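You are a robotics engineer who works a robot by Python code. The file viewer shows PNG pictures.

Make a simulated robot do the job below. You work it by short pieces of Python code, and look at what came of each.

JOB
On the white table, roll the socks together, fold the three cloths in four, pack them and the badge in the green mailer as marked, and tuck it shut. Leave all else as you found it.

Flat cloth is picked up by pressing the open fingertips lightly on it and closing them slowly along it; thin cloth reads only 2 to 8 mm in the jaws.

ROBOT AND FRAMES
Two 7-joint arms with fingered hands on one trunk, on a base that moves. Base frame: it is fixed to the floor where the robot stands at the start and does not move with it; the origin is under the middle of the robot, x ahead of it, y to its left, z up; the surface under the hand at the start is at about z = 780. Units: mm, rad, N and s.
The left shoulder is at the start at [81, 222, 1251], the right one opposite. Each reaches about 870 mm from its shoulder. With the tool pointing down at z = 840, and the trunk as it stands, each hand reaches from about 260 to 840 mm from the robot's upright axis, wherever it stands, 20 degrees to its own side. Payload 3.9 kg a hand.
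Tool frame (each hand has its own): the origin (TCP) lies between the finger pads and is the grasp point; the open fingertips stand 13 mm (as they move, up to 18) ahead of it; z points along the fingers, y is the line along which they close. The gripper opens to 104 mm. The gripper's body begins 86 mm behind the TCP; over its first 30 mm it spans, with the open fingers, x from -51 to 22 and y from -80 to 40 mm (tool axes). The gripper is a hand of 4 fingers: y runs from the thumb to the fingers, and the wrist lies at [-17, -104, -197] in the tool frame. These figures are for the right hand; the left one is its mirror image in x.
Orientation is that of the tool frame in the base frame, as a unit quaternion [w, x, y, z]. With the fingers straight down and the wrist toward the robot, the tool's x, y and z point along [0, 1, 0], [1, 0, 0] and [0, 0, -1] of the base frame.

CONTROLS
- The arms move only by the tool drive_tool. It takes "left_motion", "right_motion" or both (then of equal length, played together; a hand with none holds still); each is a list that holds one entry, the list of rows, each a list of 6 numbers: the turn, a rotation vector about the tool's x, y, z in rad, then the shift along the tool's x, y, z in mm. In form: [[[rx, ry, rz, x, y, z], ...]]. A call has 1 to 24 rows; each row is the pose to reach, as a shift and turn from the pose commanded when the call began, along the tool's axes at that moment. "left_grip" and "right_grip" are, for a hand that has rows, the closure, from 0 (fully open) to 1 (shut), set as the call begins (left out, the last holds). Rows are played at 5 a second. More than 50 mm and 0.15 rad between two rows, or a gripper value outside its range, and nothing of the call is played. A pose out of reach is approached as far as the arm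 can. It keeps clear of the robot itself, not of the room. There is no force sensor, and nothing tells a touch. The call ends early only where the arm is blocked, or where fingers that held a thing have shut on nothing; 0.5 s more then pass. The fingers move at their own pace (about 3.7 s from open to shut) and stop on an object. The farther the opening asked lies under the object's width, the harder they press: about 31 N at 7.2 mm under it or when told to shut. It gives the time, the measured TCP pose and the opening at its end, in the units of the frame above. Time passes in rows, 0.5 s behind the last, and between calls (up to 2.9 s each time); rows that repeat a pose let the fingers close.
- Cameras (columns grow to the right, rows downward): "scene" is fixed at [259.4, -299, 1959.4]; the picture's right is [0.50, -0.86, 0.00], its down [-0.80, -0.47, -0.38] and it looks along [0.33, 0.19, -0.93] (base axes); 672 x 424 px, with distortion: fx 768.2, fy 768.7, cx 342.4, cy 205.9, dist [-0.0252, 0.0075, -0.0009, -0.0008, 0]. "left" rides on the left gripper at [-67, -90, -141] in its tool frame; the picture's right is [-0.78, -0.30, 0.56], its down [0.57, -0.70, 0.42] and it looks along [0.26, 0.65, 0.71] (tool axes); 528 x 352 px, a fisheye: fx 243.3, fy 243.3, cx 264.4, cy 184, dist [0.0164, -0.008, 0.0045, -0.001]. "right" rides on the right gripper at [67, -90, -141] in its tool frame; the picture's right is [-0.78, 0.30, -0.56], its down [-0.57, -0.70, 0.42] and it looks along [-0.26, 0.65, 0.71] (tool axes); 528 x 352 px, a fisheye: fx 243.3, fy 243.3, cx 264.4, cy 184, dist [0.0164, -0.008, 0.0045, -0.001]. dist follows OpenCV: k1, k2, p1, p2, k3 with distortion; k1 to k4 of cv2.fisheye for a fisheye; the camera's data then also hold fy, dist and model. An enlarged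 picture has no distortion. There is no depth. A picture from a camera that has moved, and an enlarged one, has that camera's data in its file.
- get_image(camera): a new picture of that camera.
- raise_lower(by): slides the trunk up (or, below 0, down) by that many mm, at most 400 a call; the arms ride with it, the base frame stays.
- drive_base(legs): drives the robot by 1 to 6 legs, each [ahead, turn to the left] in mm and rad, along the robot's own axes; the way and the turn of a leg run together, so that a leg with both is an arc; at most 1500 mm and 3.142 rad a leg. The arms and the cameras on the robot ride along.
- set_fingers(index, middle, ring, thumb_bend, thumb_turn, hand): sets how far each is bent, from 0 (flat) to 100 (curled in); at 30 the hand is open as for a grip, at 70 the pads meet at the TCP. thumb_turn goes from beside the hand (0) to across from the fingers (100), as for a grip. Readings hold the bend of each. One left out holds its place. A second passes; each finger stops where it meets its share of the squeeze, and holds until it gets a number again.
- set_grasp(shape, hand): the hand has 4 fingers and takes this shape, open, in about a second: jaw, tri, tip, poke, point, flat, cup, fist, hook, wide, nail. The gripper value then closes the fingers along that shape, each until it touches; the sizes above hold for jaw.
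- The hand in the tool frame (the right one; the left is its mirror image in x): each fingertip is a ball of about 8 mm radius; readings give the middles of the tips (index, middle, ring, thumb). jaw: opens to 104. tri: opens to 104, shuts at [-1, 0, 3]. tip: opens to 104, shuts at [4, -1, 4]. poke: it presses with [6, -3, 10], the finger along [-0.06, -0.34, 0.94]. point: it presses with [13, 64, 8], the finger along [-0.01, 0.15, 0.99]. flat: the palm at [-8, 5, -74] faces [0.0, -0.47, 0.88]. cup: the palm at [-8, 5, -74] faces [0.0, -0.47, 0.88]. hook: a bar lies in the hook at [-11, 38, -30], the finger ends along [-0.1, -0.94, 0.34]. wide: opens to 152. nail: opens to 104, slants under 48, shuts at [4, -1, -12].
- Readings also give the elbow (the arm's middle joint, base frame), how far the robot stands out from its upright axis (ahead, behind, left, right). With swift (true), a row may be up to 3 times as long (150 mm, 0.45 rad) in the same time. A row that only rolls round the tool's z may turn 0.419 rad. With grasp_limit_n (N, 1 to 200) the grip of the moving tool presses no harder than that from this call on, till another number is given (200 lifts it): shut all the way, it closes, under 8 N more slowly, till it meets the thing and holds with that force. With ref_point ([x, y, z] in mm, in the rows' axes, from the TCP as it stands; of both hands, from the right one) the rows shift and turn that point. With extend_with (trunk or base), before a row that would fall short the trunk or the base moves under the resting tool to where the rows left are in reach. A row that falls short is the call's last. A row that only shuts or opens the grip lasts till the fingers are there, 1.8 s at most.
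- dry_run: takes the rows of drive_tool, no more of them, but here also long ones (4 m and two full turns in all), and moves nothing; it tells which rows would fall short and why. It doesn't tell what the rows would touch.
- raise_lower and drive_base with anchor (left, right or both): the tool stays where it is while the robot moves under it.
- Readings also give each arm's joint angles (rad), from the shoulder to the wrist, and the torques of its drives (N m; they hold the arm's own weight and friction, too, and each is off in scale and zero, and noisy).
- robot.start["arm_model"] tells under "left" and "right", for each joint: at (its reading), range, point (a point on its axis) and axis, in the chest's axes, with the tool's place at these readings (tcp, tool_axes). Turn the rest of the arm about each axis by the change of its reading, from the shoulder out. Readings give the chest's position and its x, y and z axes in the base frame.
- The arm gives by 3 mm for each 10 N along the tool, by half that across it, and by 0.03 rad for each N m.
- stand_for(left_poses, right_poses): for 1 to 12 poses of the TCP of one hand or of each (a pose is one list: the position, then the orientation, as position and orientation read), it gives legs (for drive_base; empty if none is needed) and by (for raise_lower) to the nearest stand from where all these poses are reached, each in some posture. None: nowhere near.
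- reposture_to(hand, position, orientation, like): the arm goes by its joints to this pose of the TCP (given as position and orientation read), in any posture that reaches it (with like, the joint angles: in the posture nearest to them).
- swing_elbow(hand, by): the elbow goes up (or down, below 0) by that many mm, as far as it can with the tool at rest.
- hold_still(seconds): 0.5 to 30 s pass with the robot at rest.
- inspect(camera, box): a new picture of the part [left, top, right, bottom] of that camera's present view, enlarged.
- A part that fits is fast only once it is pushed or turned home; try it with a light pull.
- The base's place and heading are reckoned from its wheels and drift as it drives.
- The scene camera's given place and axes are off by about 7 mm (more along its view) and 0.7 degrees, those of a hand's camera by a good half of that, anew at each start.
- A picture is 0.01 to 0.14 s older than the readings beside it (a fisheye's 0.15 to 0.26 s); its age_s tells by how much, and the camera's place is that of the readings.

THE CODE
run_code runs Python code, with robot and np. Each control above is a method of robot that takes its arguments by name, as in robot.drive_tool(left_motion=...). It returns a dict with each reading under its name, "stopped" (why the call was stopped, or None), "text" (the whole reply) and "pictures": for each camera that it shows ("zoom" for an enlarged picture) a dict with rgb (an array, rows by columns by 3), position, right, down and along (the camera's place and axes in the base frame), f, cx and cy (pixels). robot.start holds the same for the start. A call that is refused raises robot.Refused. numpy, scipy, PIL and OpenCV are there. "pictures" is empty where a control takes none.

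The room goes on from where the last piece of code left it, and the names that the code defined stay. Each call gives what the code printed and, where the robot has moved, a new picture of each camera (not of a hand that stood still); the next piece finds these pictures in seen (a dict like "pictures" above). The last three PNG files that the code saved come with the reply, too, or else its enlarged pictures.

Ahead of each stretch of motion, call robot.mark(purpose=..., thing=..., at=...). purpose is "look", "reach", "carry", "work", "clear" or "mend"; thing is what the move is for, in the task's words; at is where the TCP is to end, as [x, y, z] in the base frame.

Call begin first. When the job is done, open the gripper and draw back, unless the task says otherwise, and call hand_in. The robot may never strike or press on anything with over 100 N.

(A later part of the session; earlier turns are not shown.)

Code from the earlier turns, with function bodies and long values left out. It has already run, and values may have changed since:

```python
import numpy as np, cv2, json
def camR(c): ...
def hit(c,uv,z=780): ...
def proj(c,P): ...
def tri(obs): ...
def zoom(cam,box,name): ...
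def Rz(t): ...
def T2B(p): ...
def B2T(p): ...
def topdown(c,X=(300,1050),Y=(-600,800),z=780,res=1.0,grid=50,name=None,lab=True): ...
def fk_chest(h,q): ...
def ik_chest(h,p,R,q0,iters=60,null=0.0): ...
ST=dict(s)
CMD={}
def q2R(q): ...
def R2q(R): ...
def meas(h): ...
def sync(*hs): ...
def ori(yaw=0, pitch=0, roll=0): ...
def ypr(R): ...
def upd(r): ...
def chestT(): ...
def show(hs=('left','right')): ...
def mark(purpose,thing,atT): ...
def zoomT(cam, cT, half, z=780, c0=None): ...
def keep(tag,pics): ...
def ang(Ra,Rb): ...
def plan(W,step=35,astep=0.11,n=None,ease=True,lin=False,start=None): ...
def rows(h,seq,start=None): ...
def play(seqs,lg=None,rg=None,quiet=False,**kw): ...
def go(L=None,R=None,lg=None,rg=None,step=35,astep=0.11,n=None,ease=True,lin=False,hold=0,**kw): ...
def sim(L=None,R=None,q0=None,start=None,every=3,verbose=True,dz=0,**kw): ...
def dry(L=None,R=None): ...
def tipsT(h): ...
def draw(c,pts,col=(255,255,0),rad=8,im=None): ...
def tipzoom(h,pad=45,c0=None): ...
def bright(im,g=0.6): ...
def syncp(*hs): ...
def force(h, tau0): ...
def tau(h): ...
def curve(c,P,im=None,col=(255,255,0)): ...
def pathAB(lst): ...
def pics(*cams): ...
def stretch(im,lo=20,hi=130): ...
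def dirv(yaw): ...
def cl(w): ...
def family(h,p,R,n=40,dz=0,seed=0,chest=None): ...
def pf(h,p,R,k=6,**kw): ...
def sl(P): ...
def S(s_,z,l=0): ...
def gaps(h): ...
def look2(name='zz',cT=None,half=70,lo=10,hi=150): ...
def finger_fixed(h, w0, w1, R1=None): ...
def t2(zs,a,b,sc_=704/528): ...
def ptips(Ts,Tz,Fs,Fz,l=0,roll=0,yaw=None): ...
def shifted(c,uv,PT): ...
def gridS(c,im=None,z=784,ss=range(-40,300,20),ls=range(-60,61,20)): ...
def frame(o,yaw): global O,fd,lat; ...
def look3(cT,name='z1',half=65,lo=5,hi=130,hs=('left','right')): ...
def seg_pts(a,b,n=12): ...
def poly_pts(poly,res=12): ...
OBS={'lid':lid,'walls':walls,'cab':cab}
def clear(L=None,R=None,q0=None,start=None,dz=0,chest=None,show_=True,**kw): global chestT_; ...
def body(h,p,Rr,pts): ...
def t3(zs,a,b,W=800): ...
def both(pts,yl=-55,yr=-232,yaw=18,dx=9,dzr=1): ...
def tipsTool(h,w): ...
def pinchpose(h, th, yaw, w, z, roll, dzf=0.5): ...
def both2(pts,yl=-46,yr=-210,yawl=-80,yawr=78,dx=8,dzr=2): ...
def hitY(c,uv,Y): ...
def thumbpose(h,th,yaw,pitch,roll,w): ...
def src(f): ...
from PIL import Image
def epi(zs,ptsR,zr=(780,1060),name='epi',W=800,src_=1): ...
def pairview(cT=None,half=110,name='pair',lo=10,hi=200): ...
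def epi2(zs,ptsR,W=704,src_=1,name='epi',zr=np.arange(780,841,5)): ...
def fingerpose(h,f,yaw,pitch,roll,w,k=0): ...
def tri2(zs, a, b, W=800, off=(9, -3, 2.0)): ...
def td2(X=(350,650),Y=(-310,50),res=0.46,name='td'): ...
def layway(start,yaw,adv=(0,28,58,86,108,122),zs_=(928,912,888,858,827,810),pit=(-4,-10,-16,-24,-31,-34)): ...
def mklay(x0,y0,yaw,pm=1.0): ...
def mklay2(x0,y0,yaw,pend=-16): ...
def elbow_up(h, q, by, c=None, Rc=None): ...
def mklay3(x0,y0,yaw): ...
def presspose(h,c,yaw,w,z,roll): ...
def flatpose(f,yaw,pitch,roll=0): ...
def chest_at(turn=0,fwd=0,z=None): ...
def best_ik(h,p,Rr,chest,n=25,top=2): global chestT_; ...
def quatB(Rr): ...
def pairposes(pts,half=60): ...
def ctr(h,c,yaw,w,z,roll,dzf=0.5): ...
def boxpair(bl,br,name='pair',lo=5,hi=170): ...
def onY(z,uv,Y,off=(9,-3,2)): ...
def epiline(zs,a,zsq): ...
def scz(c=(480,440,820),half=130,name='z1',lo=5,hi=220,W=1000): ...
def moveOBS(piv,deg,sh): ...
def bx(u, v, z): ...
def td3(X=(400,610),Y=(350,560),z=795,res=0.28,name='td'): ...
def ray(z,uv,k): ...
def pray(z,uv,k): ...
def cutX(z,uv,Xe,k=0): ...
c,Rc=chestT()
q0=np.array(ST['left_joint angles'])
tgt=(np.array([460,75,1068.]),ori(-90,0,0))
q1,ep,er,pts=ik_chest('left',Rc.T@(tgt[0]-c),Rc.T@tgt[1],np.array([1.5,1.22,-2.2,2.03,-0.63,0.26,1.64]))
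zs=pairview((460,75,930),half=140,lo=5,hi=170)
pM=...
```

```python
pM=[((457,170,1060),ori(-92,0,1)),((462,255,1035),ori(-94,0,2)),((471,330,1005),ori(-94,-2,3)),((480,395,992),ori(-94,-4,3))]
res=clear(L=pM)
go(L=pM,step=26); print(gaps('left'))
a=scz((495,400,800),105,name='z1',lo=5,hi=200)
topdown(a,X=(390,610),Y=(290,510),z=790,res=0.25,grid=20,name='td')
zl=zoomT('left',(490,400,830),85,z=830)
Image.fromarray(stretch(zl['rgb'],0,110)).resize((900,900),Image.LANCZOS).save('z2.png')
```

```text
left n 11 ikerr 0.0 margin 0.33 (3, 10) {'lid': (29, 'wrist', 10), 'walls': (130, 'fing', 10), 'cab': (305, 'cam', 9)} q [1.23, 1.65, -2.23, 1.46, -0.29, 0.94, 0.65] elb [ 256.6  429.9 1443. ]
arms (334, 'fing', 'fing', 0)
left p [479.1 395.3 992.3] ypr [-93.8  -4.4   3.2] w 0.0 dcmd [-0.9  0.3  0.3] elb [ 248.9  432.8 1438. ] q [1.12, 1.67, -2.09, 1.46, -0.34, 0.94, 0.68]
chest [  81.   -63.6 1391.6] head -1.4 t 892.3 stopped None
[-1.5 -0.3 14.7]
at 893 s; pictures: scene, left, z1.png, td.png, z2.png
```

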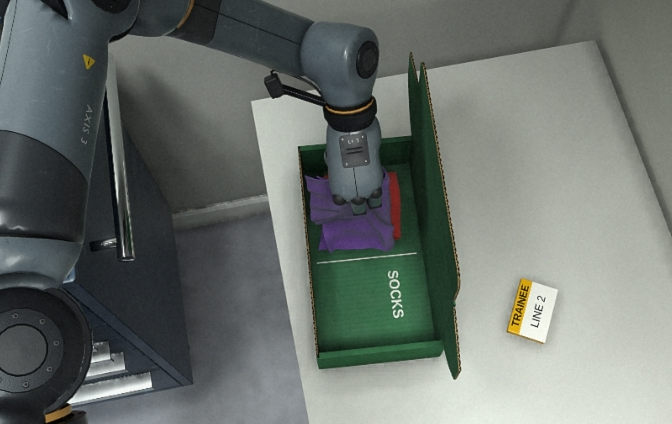

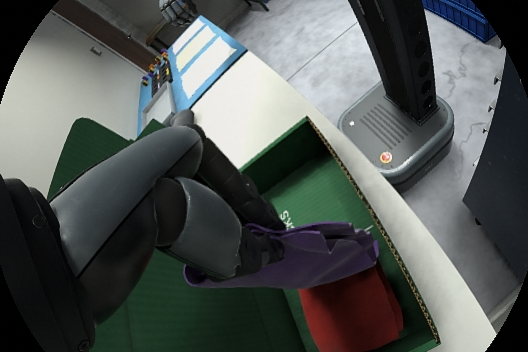

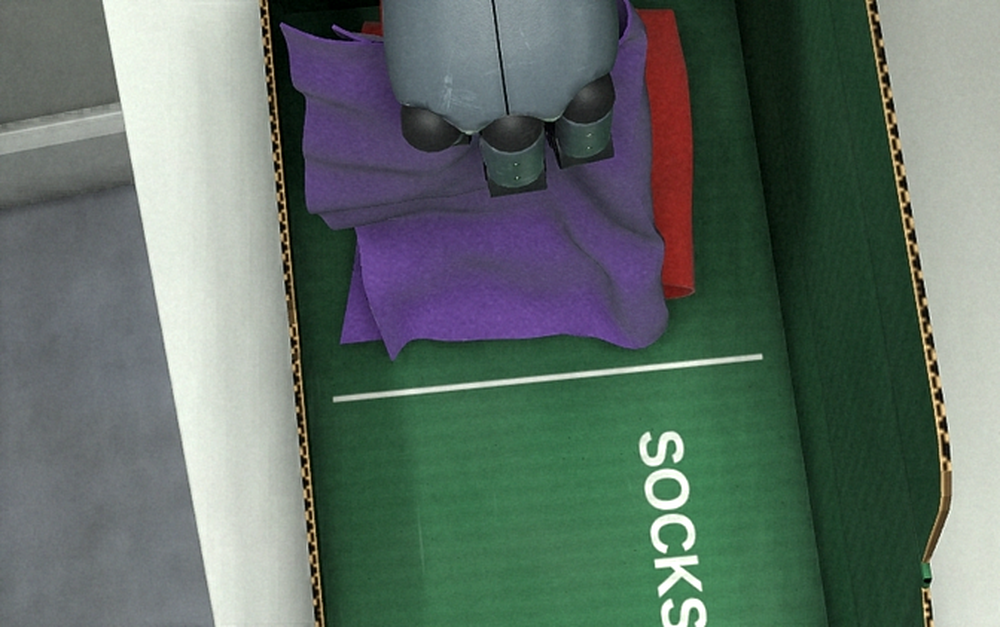

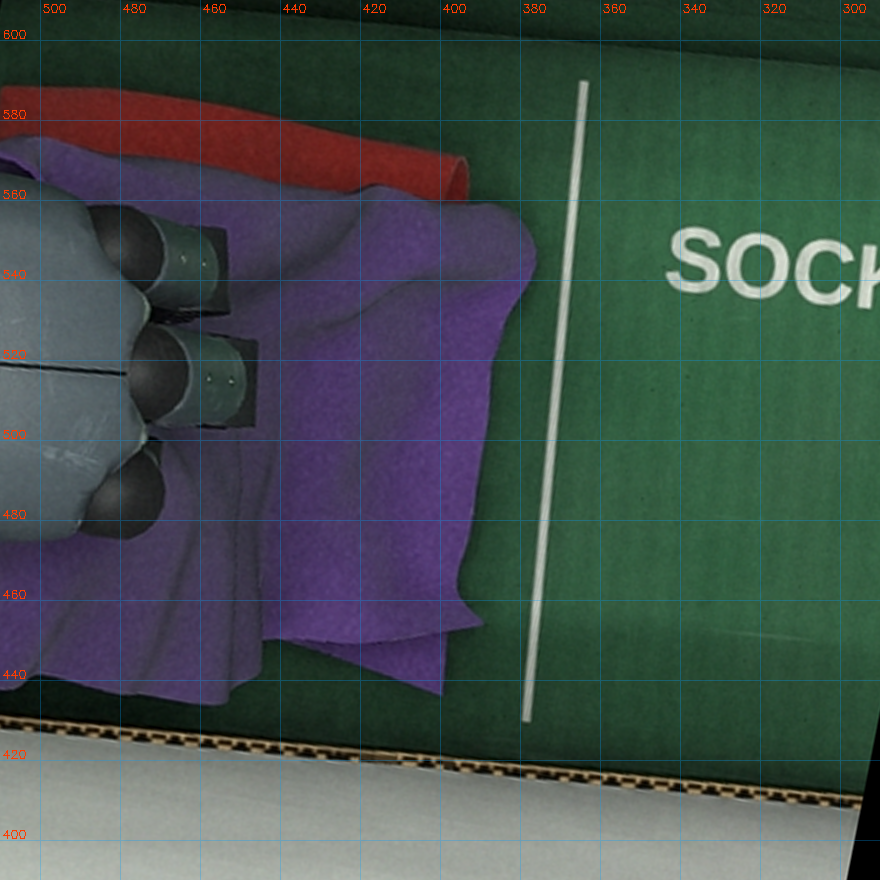

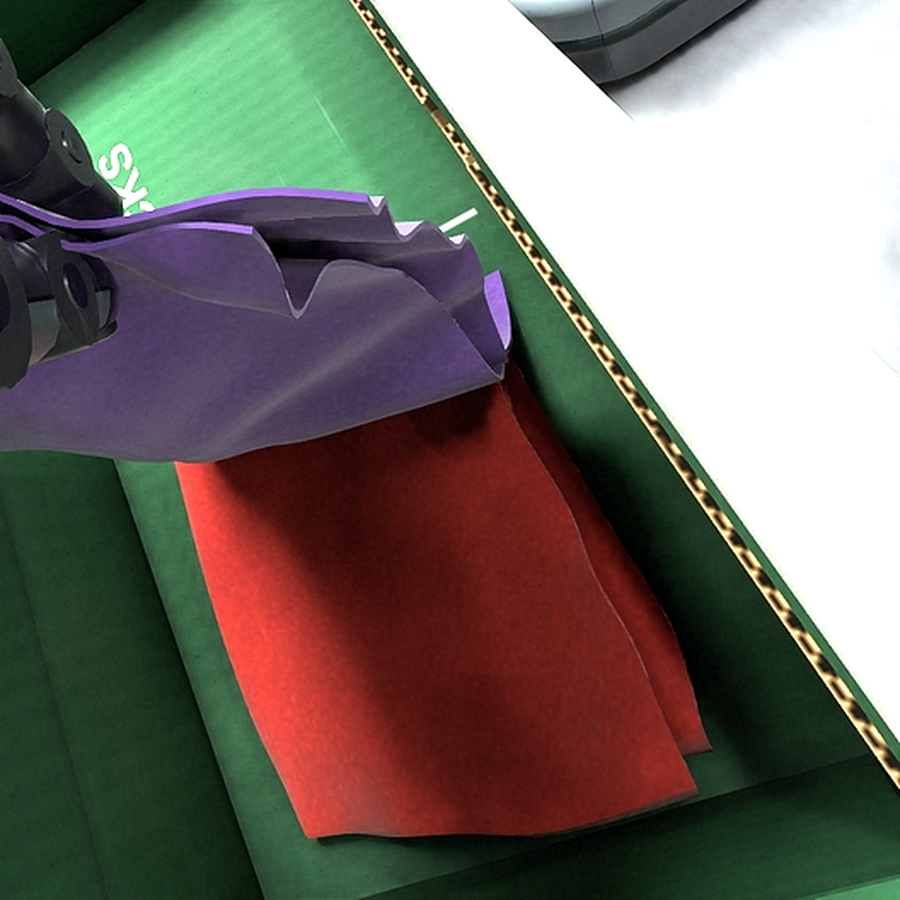

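```python
mark('work','purple cloth',(492,492,900))
p1=[((485,430,965),ori(-94,-4,4)),((490,465,932),ori(-94,-5,5)),((493,492,900),ori(-94,-7,5))]
res=clear(L=p1); t=dry(L=p1)
if 'every row' in t:
    go(L=p1,step=16); print(gaps('left'))
    a=scz((500,450,800),105,name='z1',lo=5,hi=200)
    topdown(a,X=(390,610),Y=(350,570),z=795,res=0.25,grid=20,name='td')
    zl=zoomT('left',(490,470,830),85,z=830)
    Image.fromarray(stretch(zl['rgb'],0,110)).resize((900,900),Image.LANCZOS).save('z2.png')
```

```text
left n 5 ikerr 0.0 margin 0.47 (3, 0) {'lid': (25, 'wrist', 1), 'walls': (32, 'thumb', 4), 'cab': (265, 'cam', 4)} q [0.82, 1.31, -2.09, 0.84, 0.0, 1.1, 0.36] elb [ 295.4  412.1 1341.8]
arms (495, 'upper', 'upper', 4)
every row is in reach
left fingertips at the last pose, as now bent (base frame): [[690.0, -39.0, 896.0], [702.0, -52.0, 898.0], [713.0, -66.0, 903.0], [705.0, -37.0, 899.0]]
left p [492.1 492.8 900.2] ypr [-93.7  -7.1   5.5] w 0.0 dcmd [-0.9  0.8  0.2] elb [ 291.8  414.8 1343.1] q [0.8, 1.33, -2.05, 0.85, -0.02, 1.09, 0.36]
chest [  81.2  -63.4 1391.6] head -1.4 t 895.6 stopped None
[-1.5 -0.3 14.7]
at 896 s; pictures: scene, left, z1.png, td.png, z2.png
```

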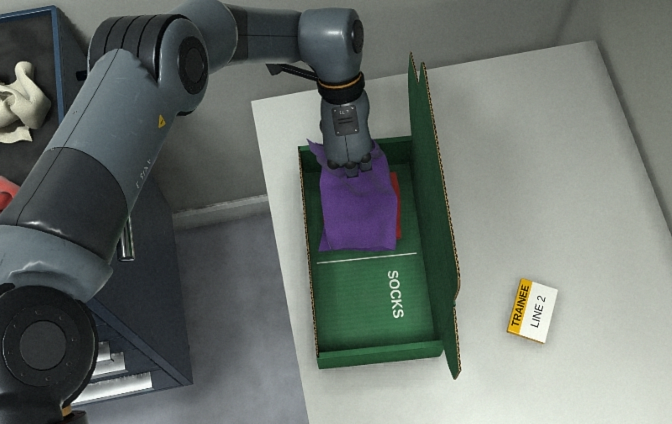

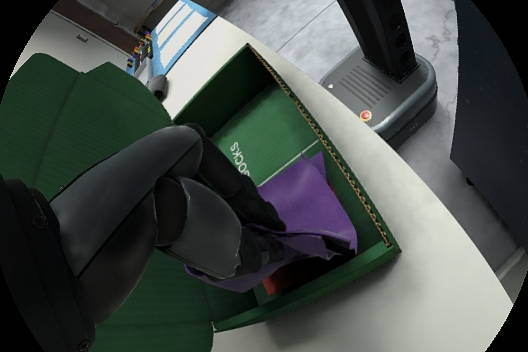

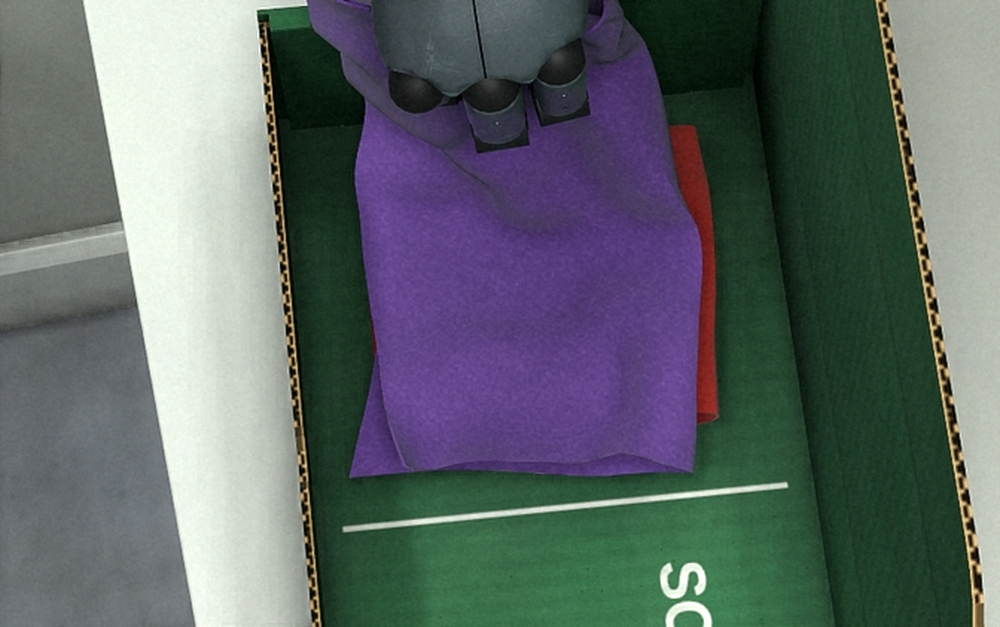

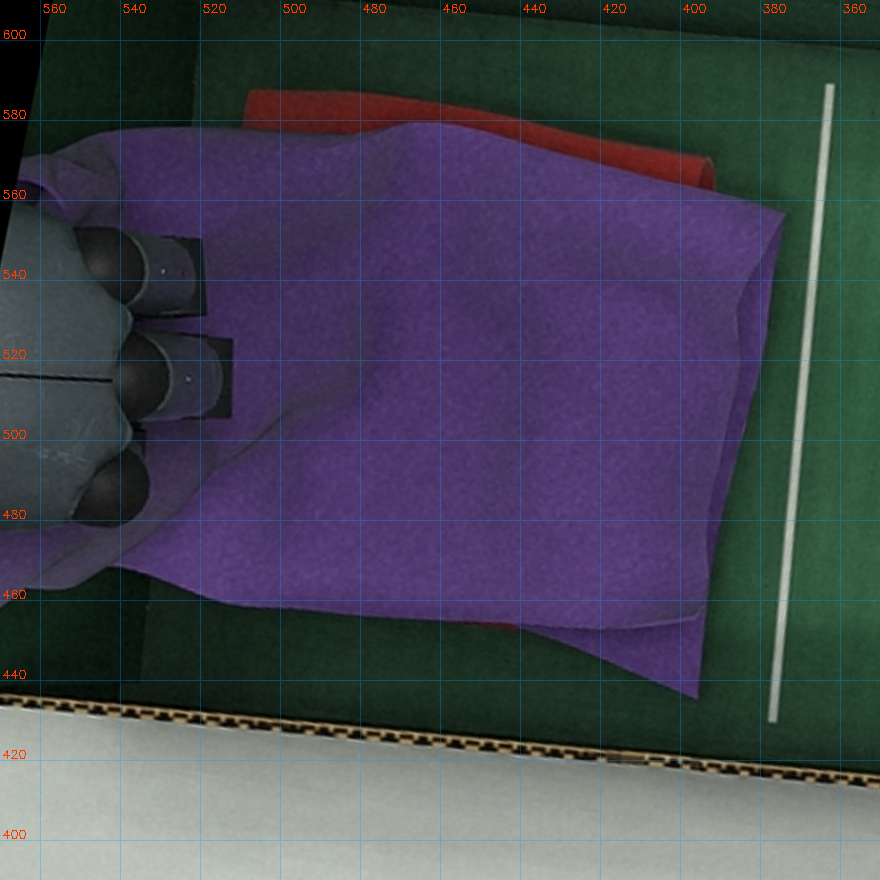

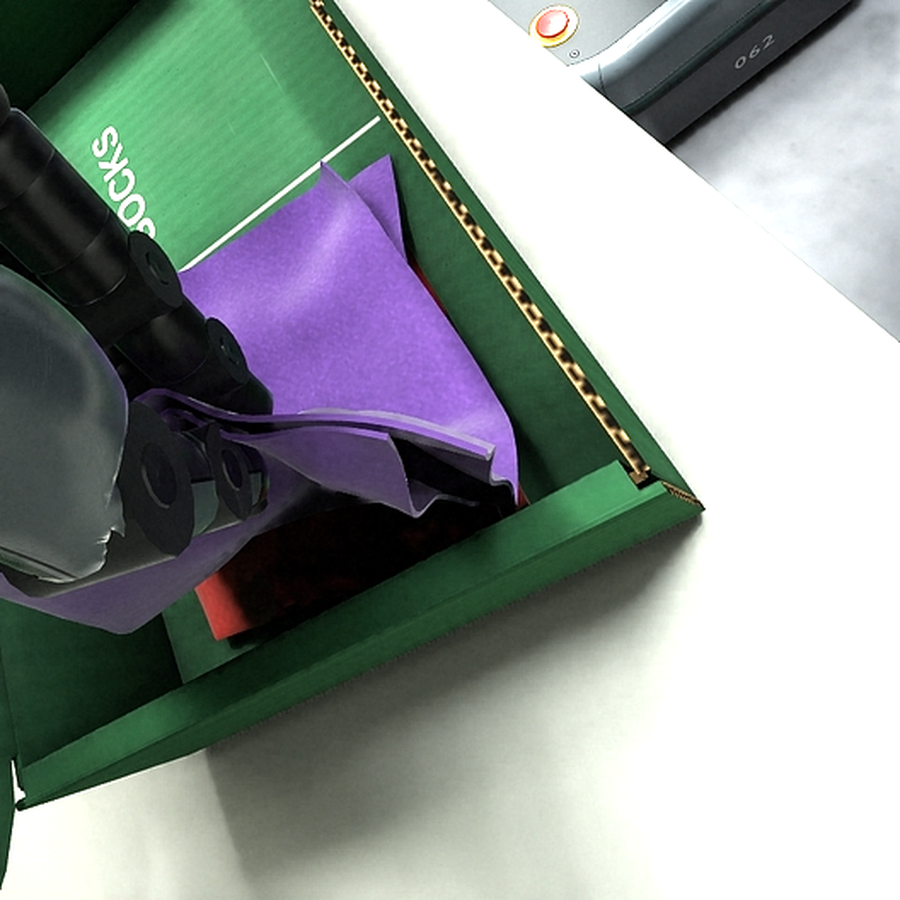

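```python
p2=[((494,499,886),ori(-94,-10,5)),((492,478,862),ori(-95,-20,4)),((488,448,840),ori(-96,-31,3)),((485,422,826),ori(-96,-40,2))]
res=clear(L=p2); t=dry(L=p2)
```

```text
left n 7 ikerr 0.2 margin 0.03 (3, 6) {'lid': (25, 'wrist', 6), 'walls': (17, 'thumb', 1), 'cab': (239, 'cam', 6)} q [1.18, 1.12, -2.54, 1.28, -0.57, 0.24, 1.13] elb [ 365.7  369.9 1365.5]
arms (485, 'upper', 'upper', 6)
every row is in reach
left fingertips at the last pose, as now bent (base frame): [[635.0, -77.0, 822.0], [646.0, -92.0, 823.0], [654.0, -108.0, 827.0], [647.0, -78.0, 831.0]]
at 896 s; pictures: scene
```

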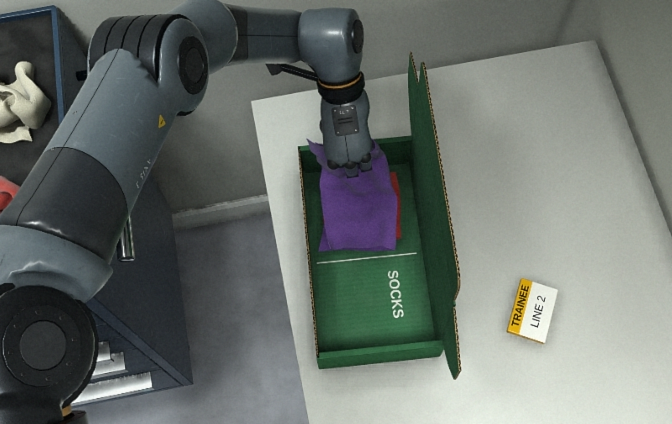

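```python
mark('work','purple cloth',(485,422,826))
go(L=p2,step=14,astep=0.07); print(gaps('left'))
a=scz((500,450,800),105,name='z1',lo=5,hi=200)
zl=zoomT('left',(490,450,810),90,z=810)
Image.fromarray(stretch(zl['rgb'],0,110)).resize((900,900),Image.LANCZOS).save('z2.png')
P=td3(X=(400,610),Y=(340,550),z=805)
```

```text
left p [484.6 422.6 826. ] ypr [-95.6 -40.3   2.3] w 0.0 dcmd [-0.4  0.6  0. ] elb [ 356.4  377.6 1361.1] q [1.13, 1.16, -2.42, 1.26, -0.78, 0.28, 1.27]
chest [  81.4  -63.6 1391.5] head -1.4 t 898.4 stopped None
[-1.5 -0.3 14.7]
at 899 s; pictures: scene, left, z1.png, z2.png, td.png
```

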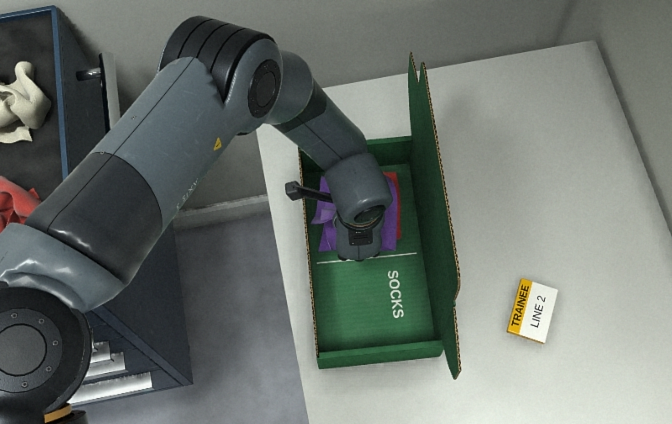

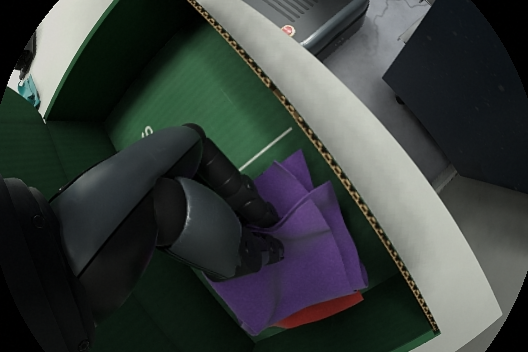

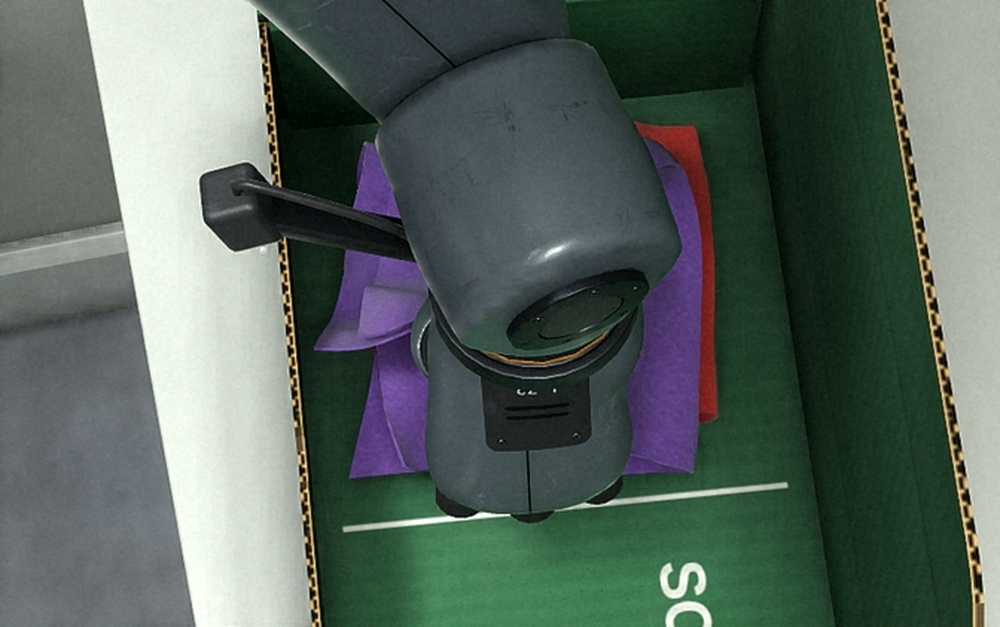

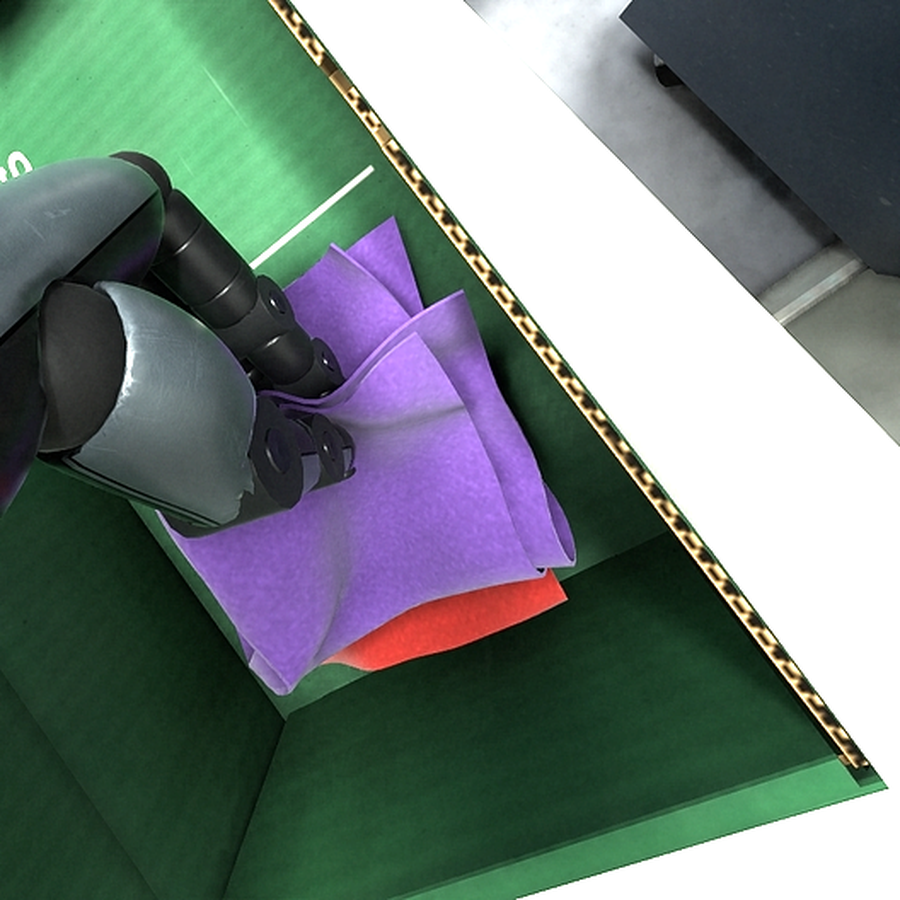

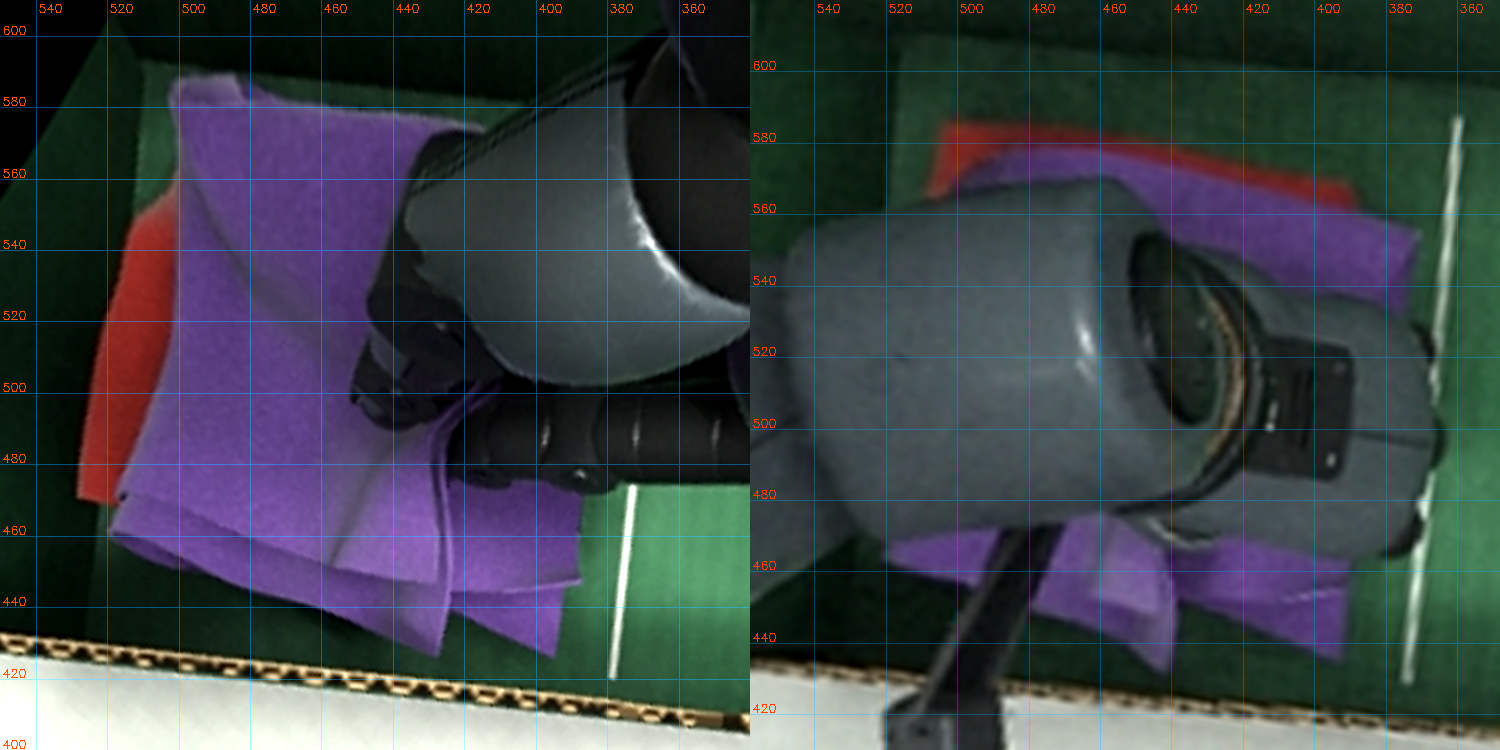

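```python
p3=[((486,405,822),ori(-92,-46,1))]
res=clear(L=p3)
go(L=p3,step=7,astep=0.05); print(gaps('left'),tipsT('left').round(0).tolist())
zl=zoomT('left',(490,440,810),90,z=810)
Image.fromarray(stretch(zl['rgb'],0,110)).resize((900,900),Image.LANCZOS).save('z2.png')
P=td3(X=(400,610),Y=(340,550),z=805)
```

```text
left n 2 ikerr 0.1 margin 0.03 (3, 0) {'lid': (15, 'wrist', 1), 'walls': (49, 'palm', 1), 'cab': (241, 'cam', 0)} q [1.22, 1.01, -2.53, 1.24, -1.04, 0.29, 1.76] elb [ 388.5  345.9 1359.1]
arms (480, 'upper', 'upper', 1)
left p [486.1 405.3 821.7] ypr [-92.  -46.    1.1] w 0.0 dcmd [ 0.1  0.3 -0.3] elb [ 390.3  345.2 1359.9] q [1.23, 1.0, -2.55, 1.24, -1.02, 0.28, 1.75]
chest [  81.5  -63.6 1390.7] head -1.4 t 899.9 stopped None
[-1.5 -0.3 14.7] [[479.0, 407.0, 818.0], [497.0, 406.0, 818.0], [516.0, 404.0, 822.0], [487.0, 415.0, 827.0]]
at 900 s; pictures: scene, left, z2.png, td.png
```

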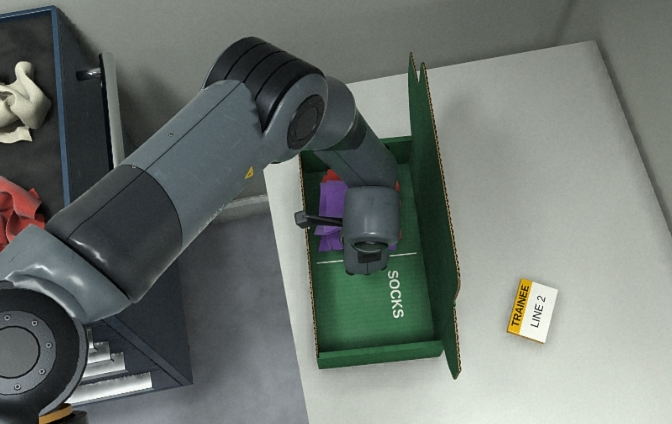

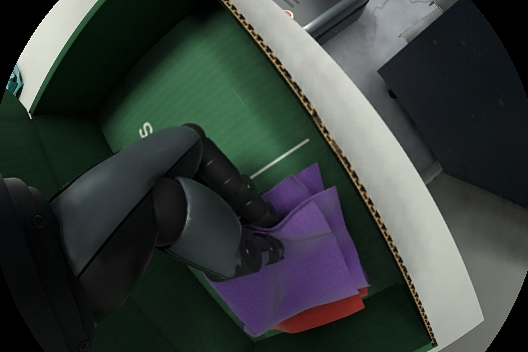

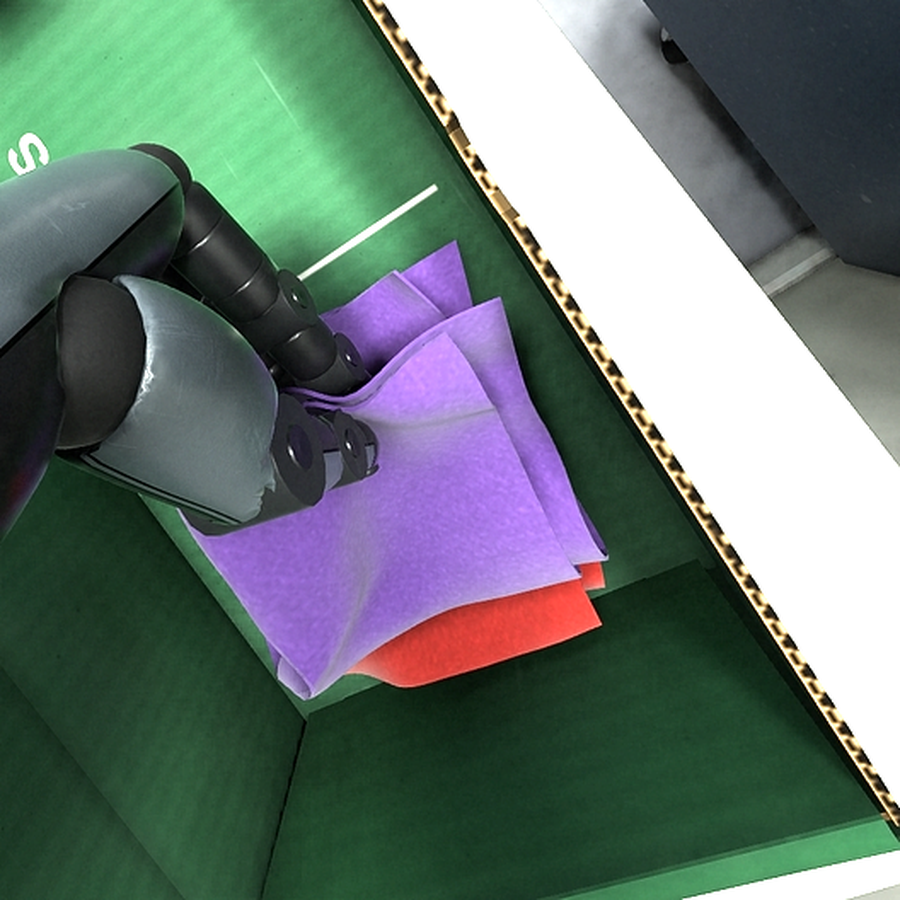

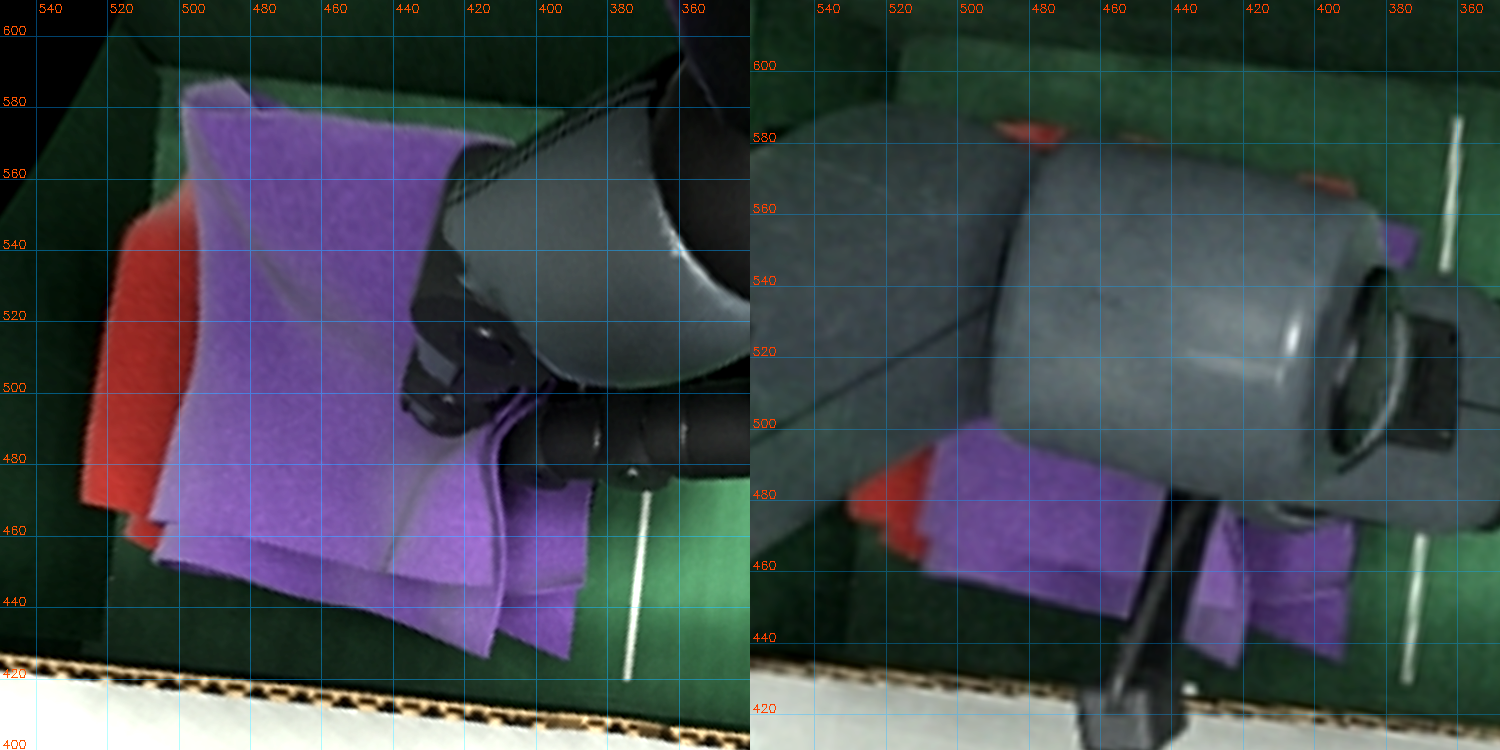

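```python
ix=tipsT('left')[0]
seq=[fingerpose('left',(478,404,817),-92,-46,1,w) for w in (0,5,10,16,22)]
print([p.round(1).tolist() for p,_ in seq], CMD['left'][0])
d0=CMD['left'][0]-seq[0][0]
seq=[(p+d0,Rr) for p,Rr in seq]
out=[((481,392,838),ori(-91,-43,2)),((474,372,865),ori(-90,-33,3)),((466,352,915),ori(-88,-15,3)),((460,335,960),ori(-84,0,2))]
clear(L=[seq[-1]]+out); t=dry(L=[seq[-1]]+out)
```

```text
[[486.9, 406.5, 824.9], [487.0, 408.2, 826.7], [487.1, 410.0, 828.5], [487.1, 412.0, 830.6], [487.2, 414.1, 832.8]] [486. 405. 822.]
left n 9 ikerr 0.1 margin 0.03 (3, 0) {'lid': (16, 'wrist', 0), 'walls': (48, 'fing', 3), 'cab': (239, 'cam', 1)} q [0.86, 1.68, -1.89, 1.63, -0.25, 0.75, 0.75] elb [ 236.   437.7 1422. ]
arms (482, 'upper', 'upper', 0)
every row is in reach
left fingertips at the last pose, as now bent (base frame): [[549.0, -119.0, 956.0], [563.0, -131.0, 957.0], [577.0, -142.0, 961.0], [564.0, -115.0, 957.0]]
at 900 s; pictures: scene
```

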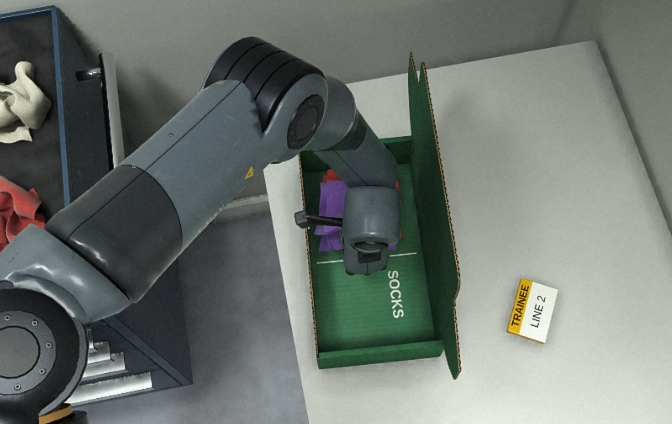

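```python
mark('clear','purple cloth',(466,345,915))
play({'left':seq[1:]+[seq[-1]]},lg=cl(24),quiet=True)
out=[((483,388,846),ori(-91,-44,2)),((476,364,868),ori(-90,-36,3)),((466,345,915),ori(-88,-15,3))]
go(L=out,step=16,astep=0.09)
a=scz((500,450,800),105,name='z1',lo=5,hi=200)
zl=zoomT('left',(490,440,810),90,z=810)
Image.fromarray(stretch(zl['rgb'],0,110)).resize((900,900),Image.LANCZOS).save('z2.png')
P=td3(X=(400,610),Y=(340,550),z=805)
```

```text
left p [465.7 345.3 915.1] ypr [-87.9 -15.2   3.4] w 23.9 dcmd [-0.3  0.3  0.1] elb [ 254.5  434.3 1400. ] q [0.82, 1.58, -1.8, 1.58, -0.68, 0.56, 1.06]
chest [  81.4  -63.4 1392.5] head -1.4 t 903.8 stopped None
at 904 s; pictures: scene, left, z1.png, z2.png, td.png
```

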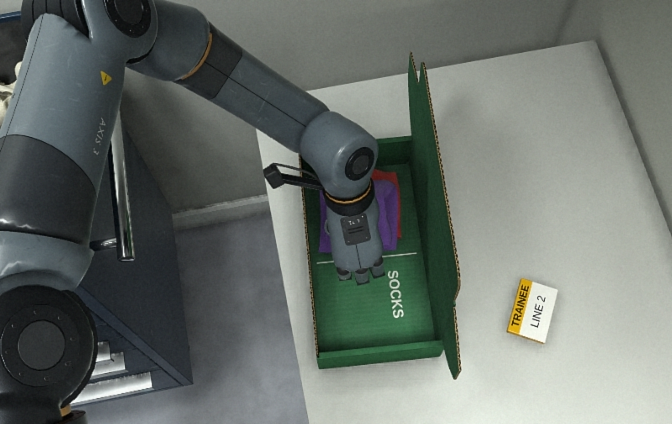

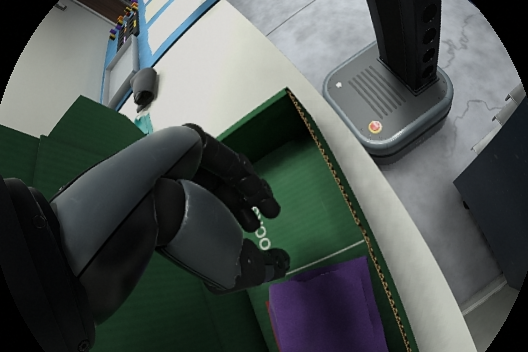

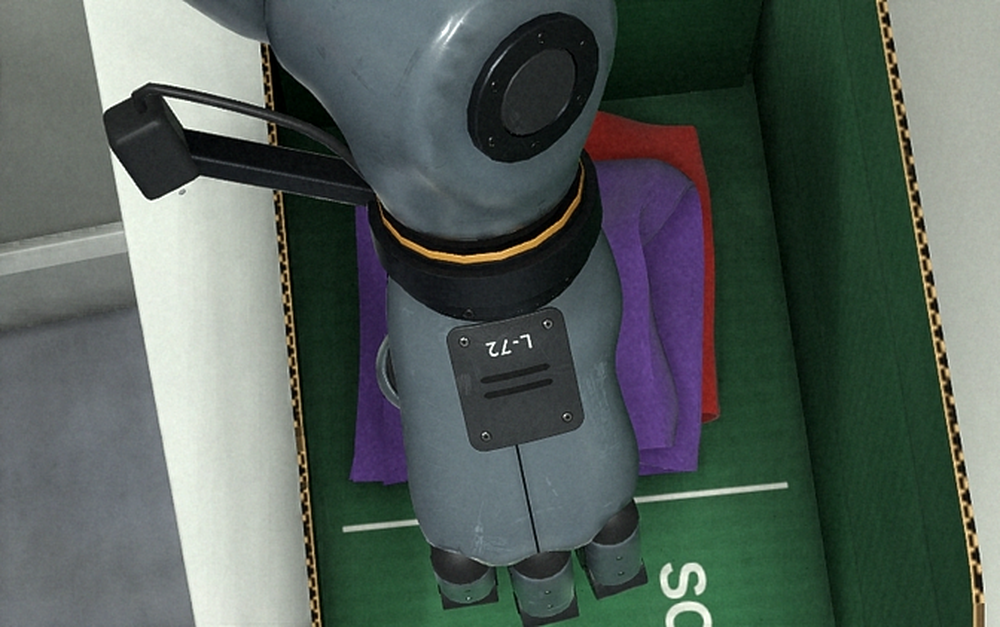

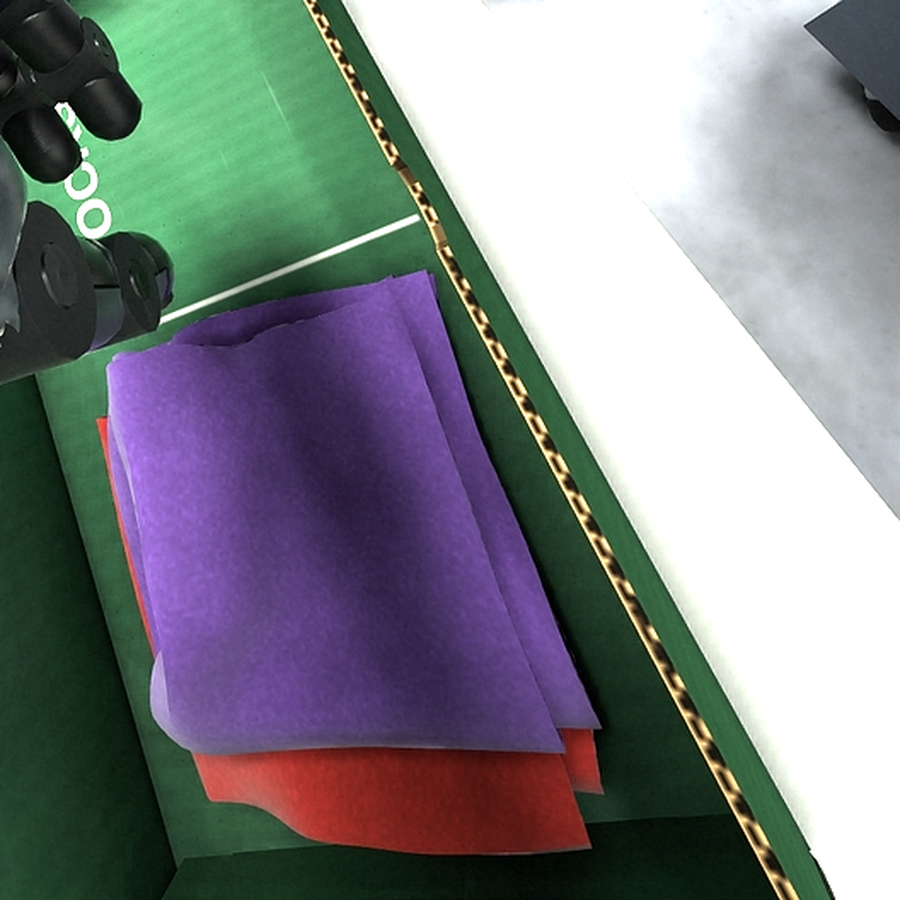

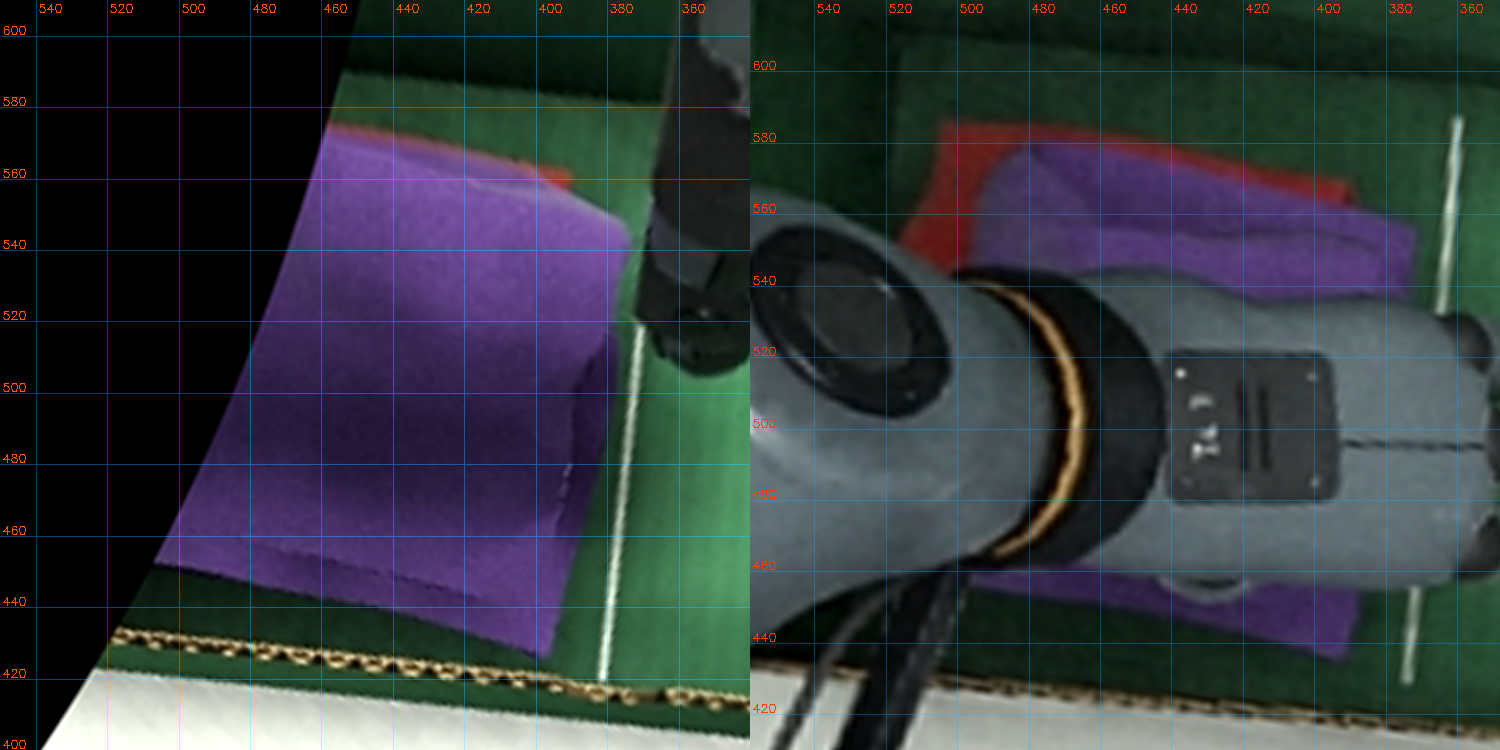

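```python
P=pics('right','scene')
a=zoomT('right',(750,-55,790),100,z=790,c0=P['right']); b=zoomT('scene',(748,238,790),90,z=790,c0=P['scene'])
Image.fromarray(stretch(a['rgb'],5,220)).resize((900,900),Image.LANCZOS).save('z1.png')
topdown(b,X=(660,840),Y=(150,330),z=793,res=0.25,grid=20,name='z2')
topdown(P['right'],X=(560,900),Y=(-290,260),z=788,res=0.5,grid=20,name='td')
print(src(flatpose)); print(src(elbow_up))
```

```text
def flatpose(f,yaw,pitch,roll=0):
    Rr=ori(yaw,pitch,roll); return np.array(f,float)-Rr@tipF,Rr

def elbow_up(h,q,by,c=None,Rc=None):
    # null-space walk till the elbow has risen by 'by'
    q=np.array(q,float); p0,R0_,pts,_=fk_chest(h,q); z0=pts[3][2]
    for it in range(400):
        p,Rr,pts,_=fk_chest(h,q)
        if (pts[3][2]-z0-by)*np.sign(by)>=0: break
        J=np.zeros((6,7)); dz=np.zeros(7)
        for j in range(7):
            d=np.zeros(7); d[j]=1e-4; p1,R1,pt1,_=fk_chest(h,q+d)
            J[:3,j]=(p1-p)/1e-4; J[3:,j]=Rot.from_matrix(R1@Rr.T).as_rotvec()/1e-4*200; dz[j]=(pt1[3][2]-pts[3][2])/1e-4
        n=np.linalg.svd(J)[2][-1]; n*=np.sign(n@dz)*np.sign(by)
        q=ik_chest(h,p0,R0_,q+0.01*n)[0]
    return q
at 904 s; pictures: z1.png, z2.png, td.png
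```

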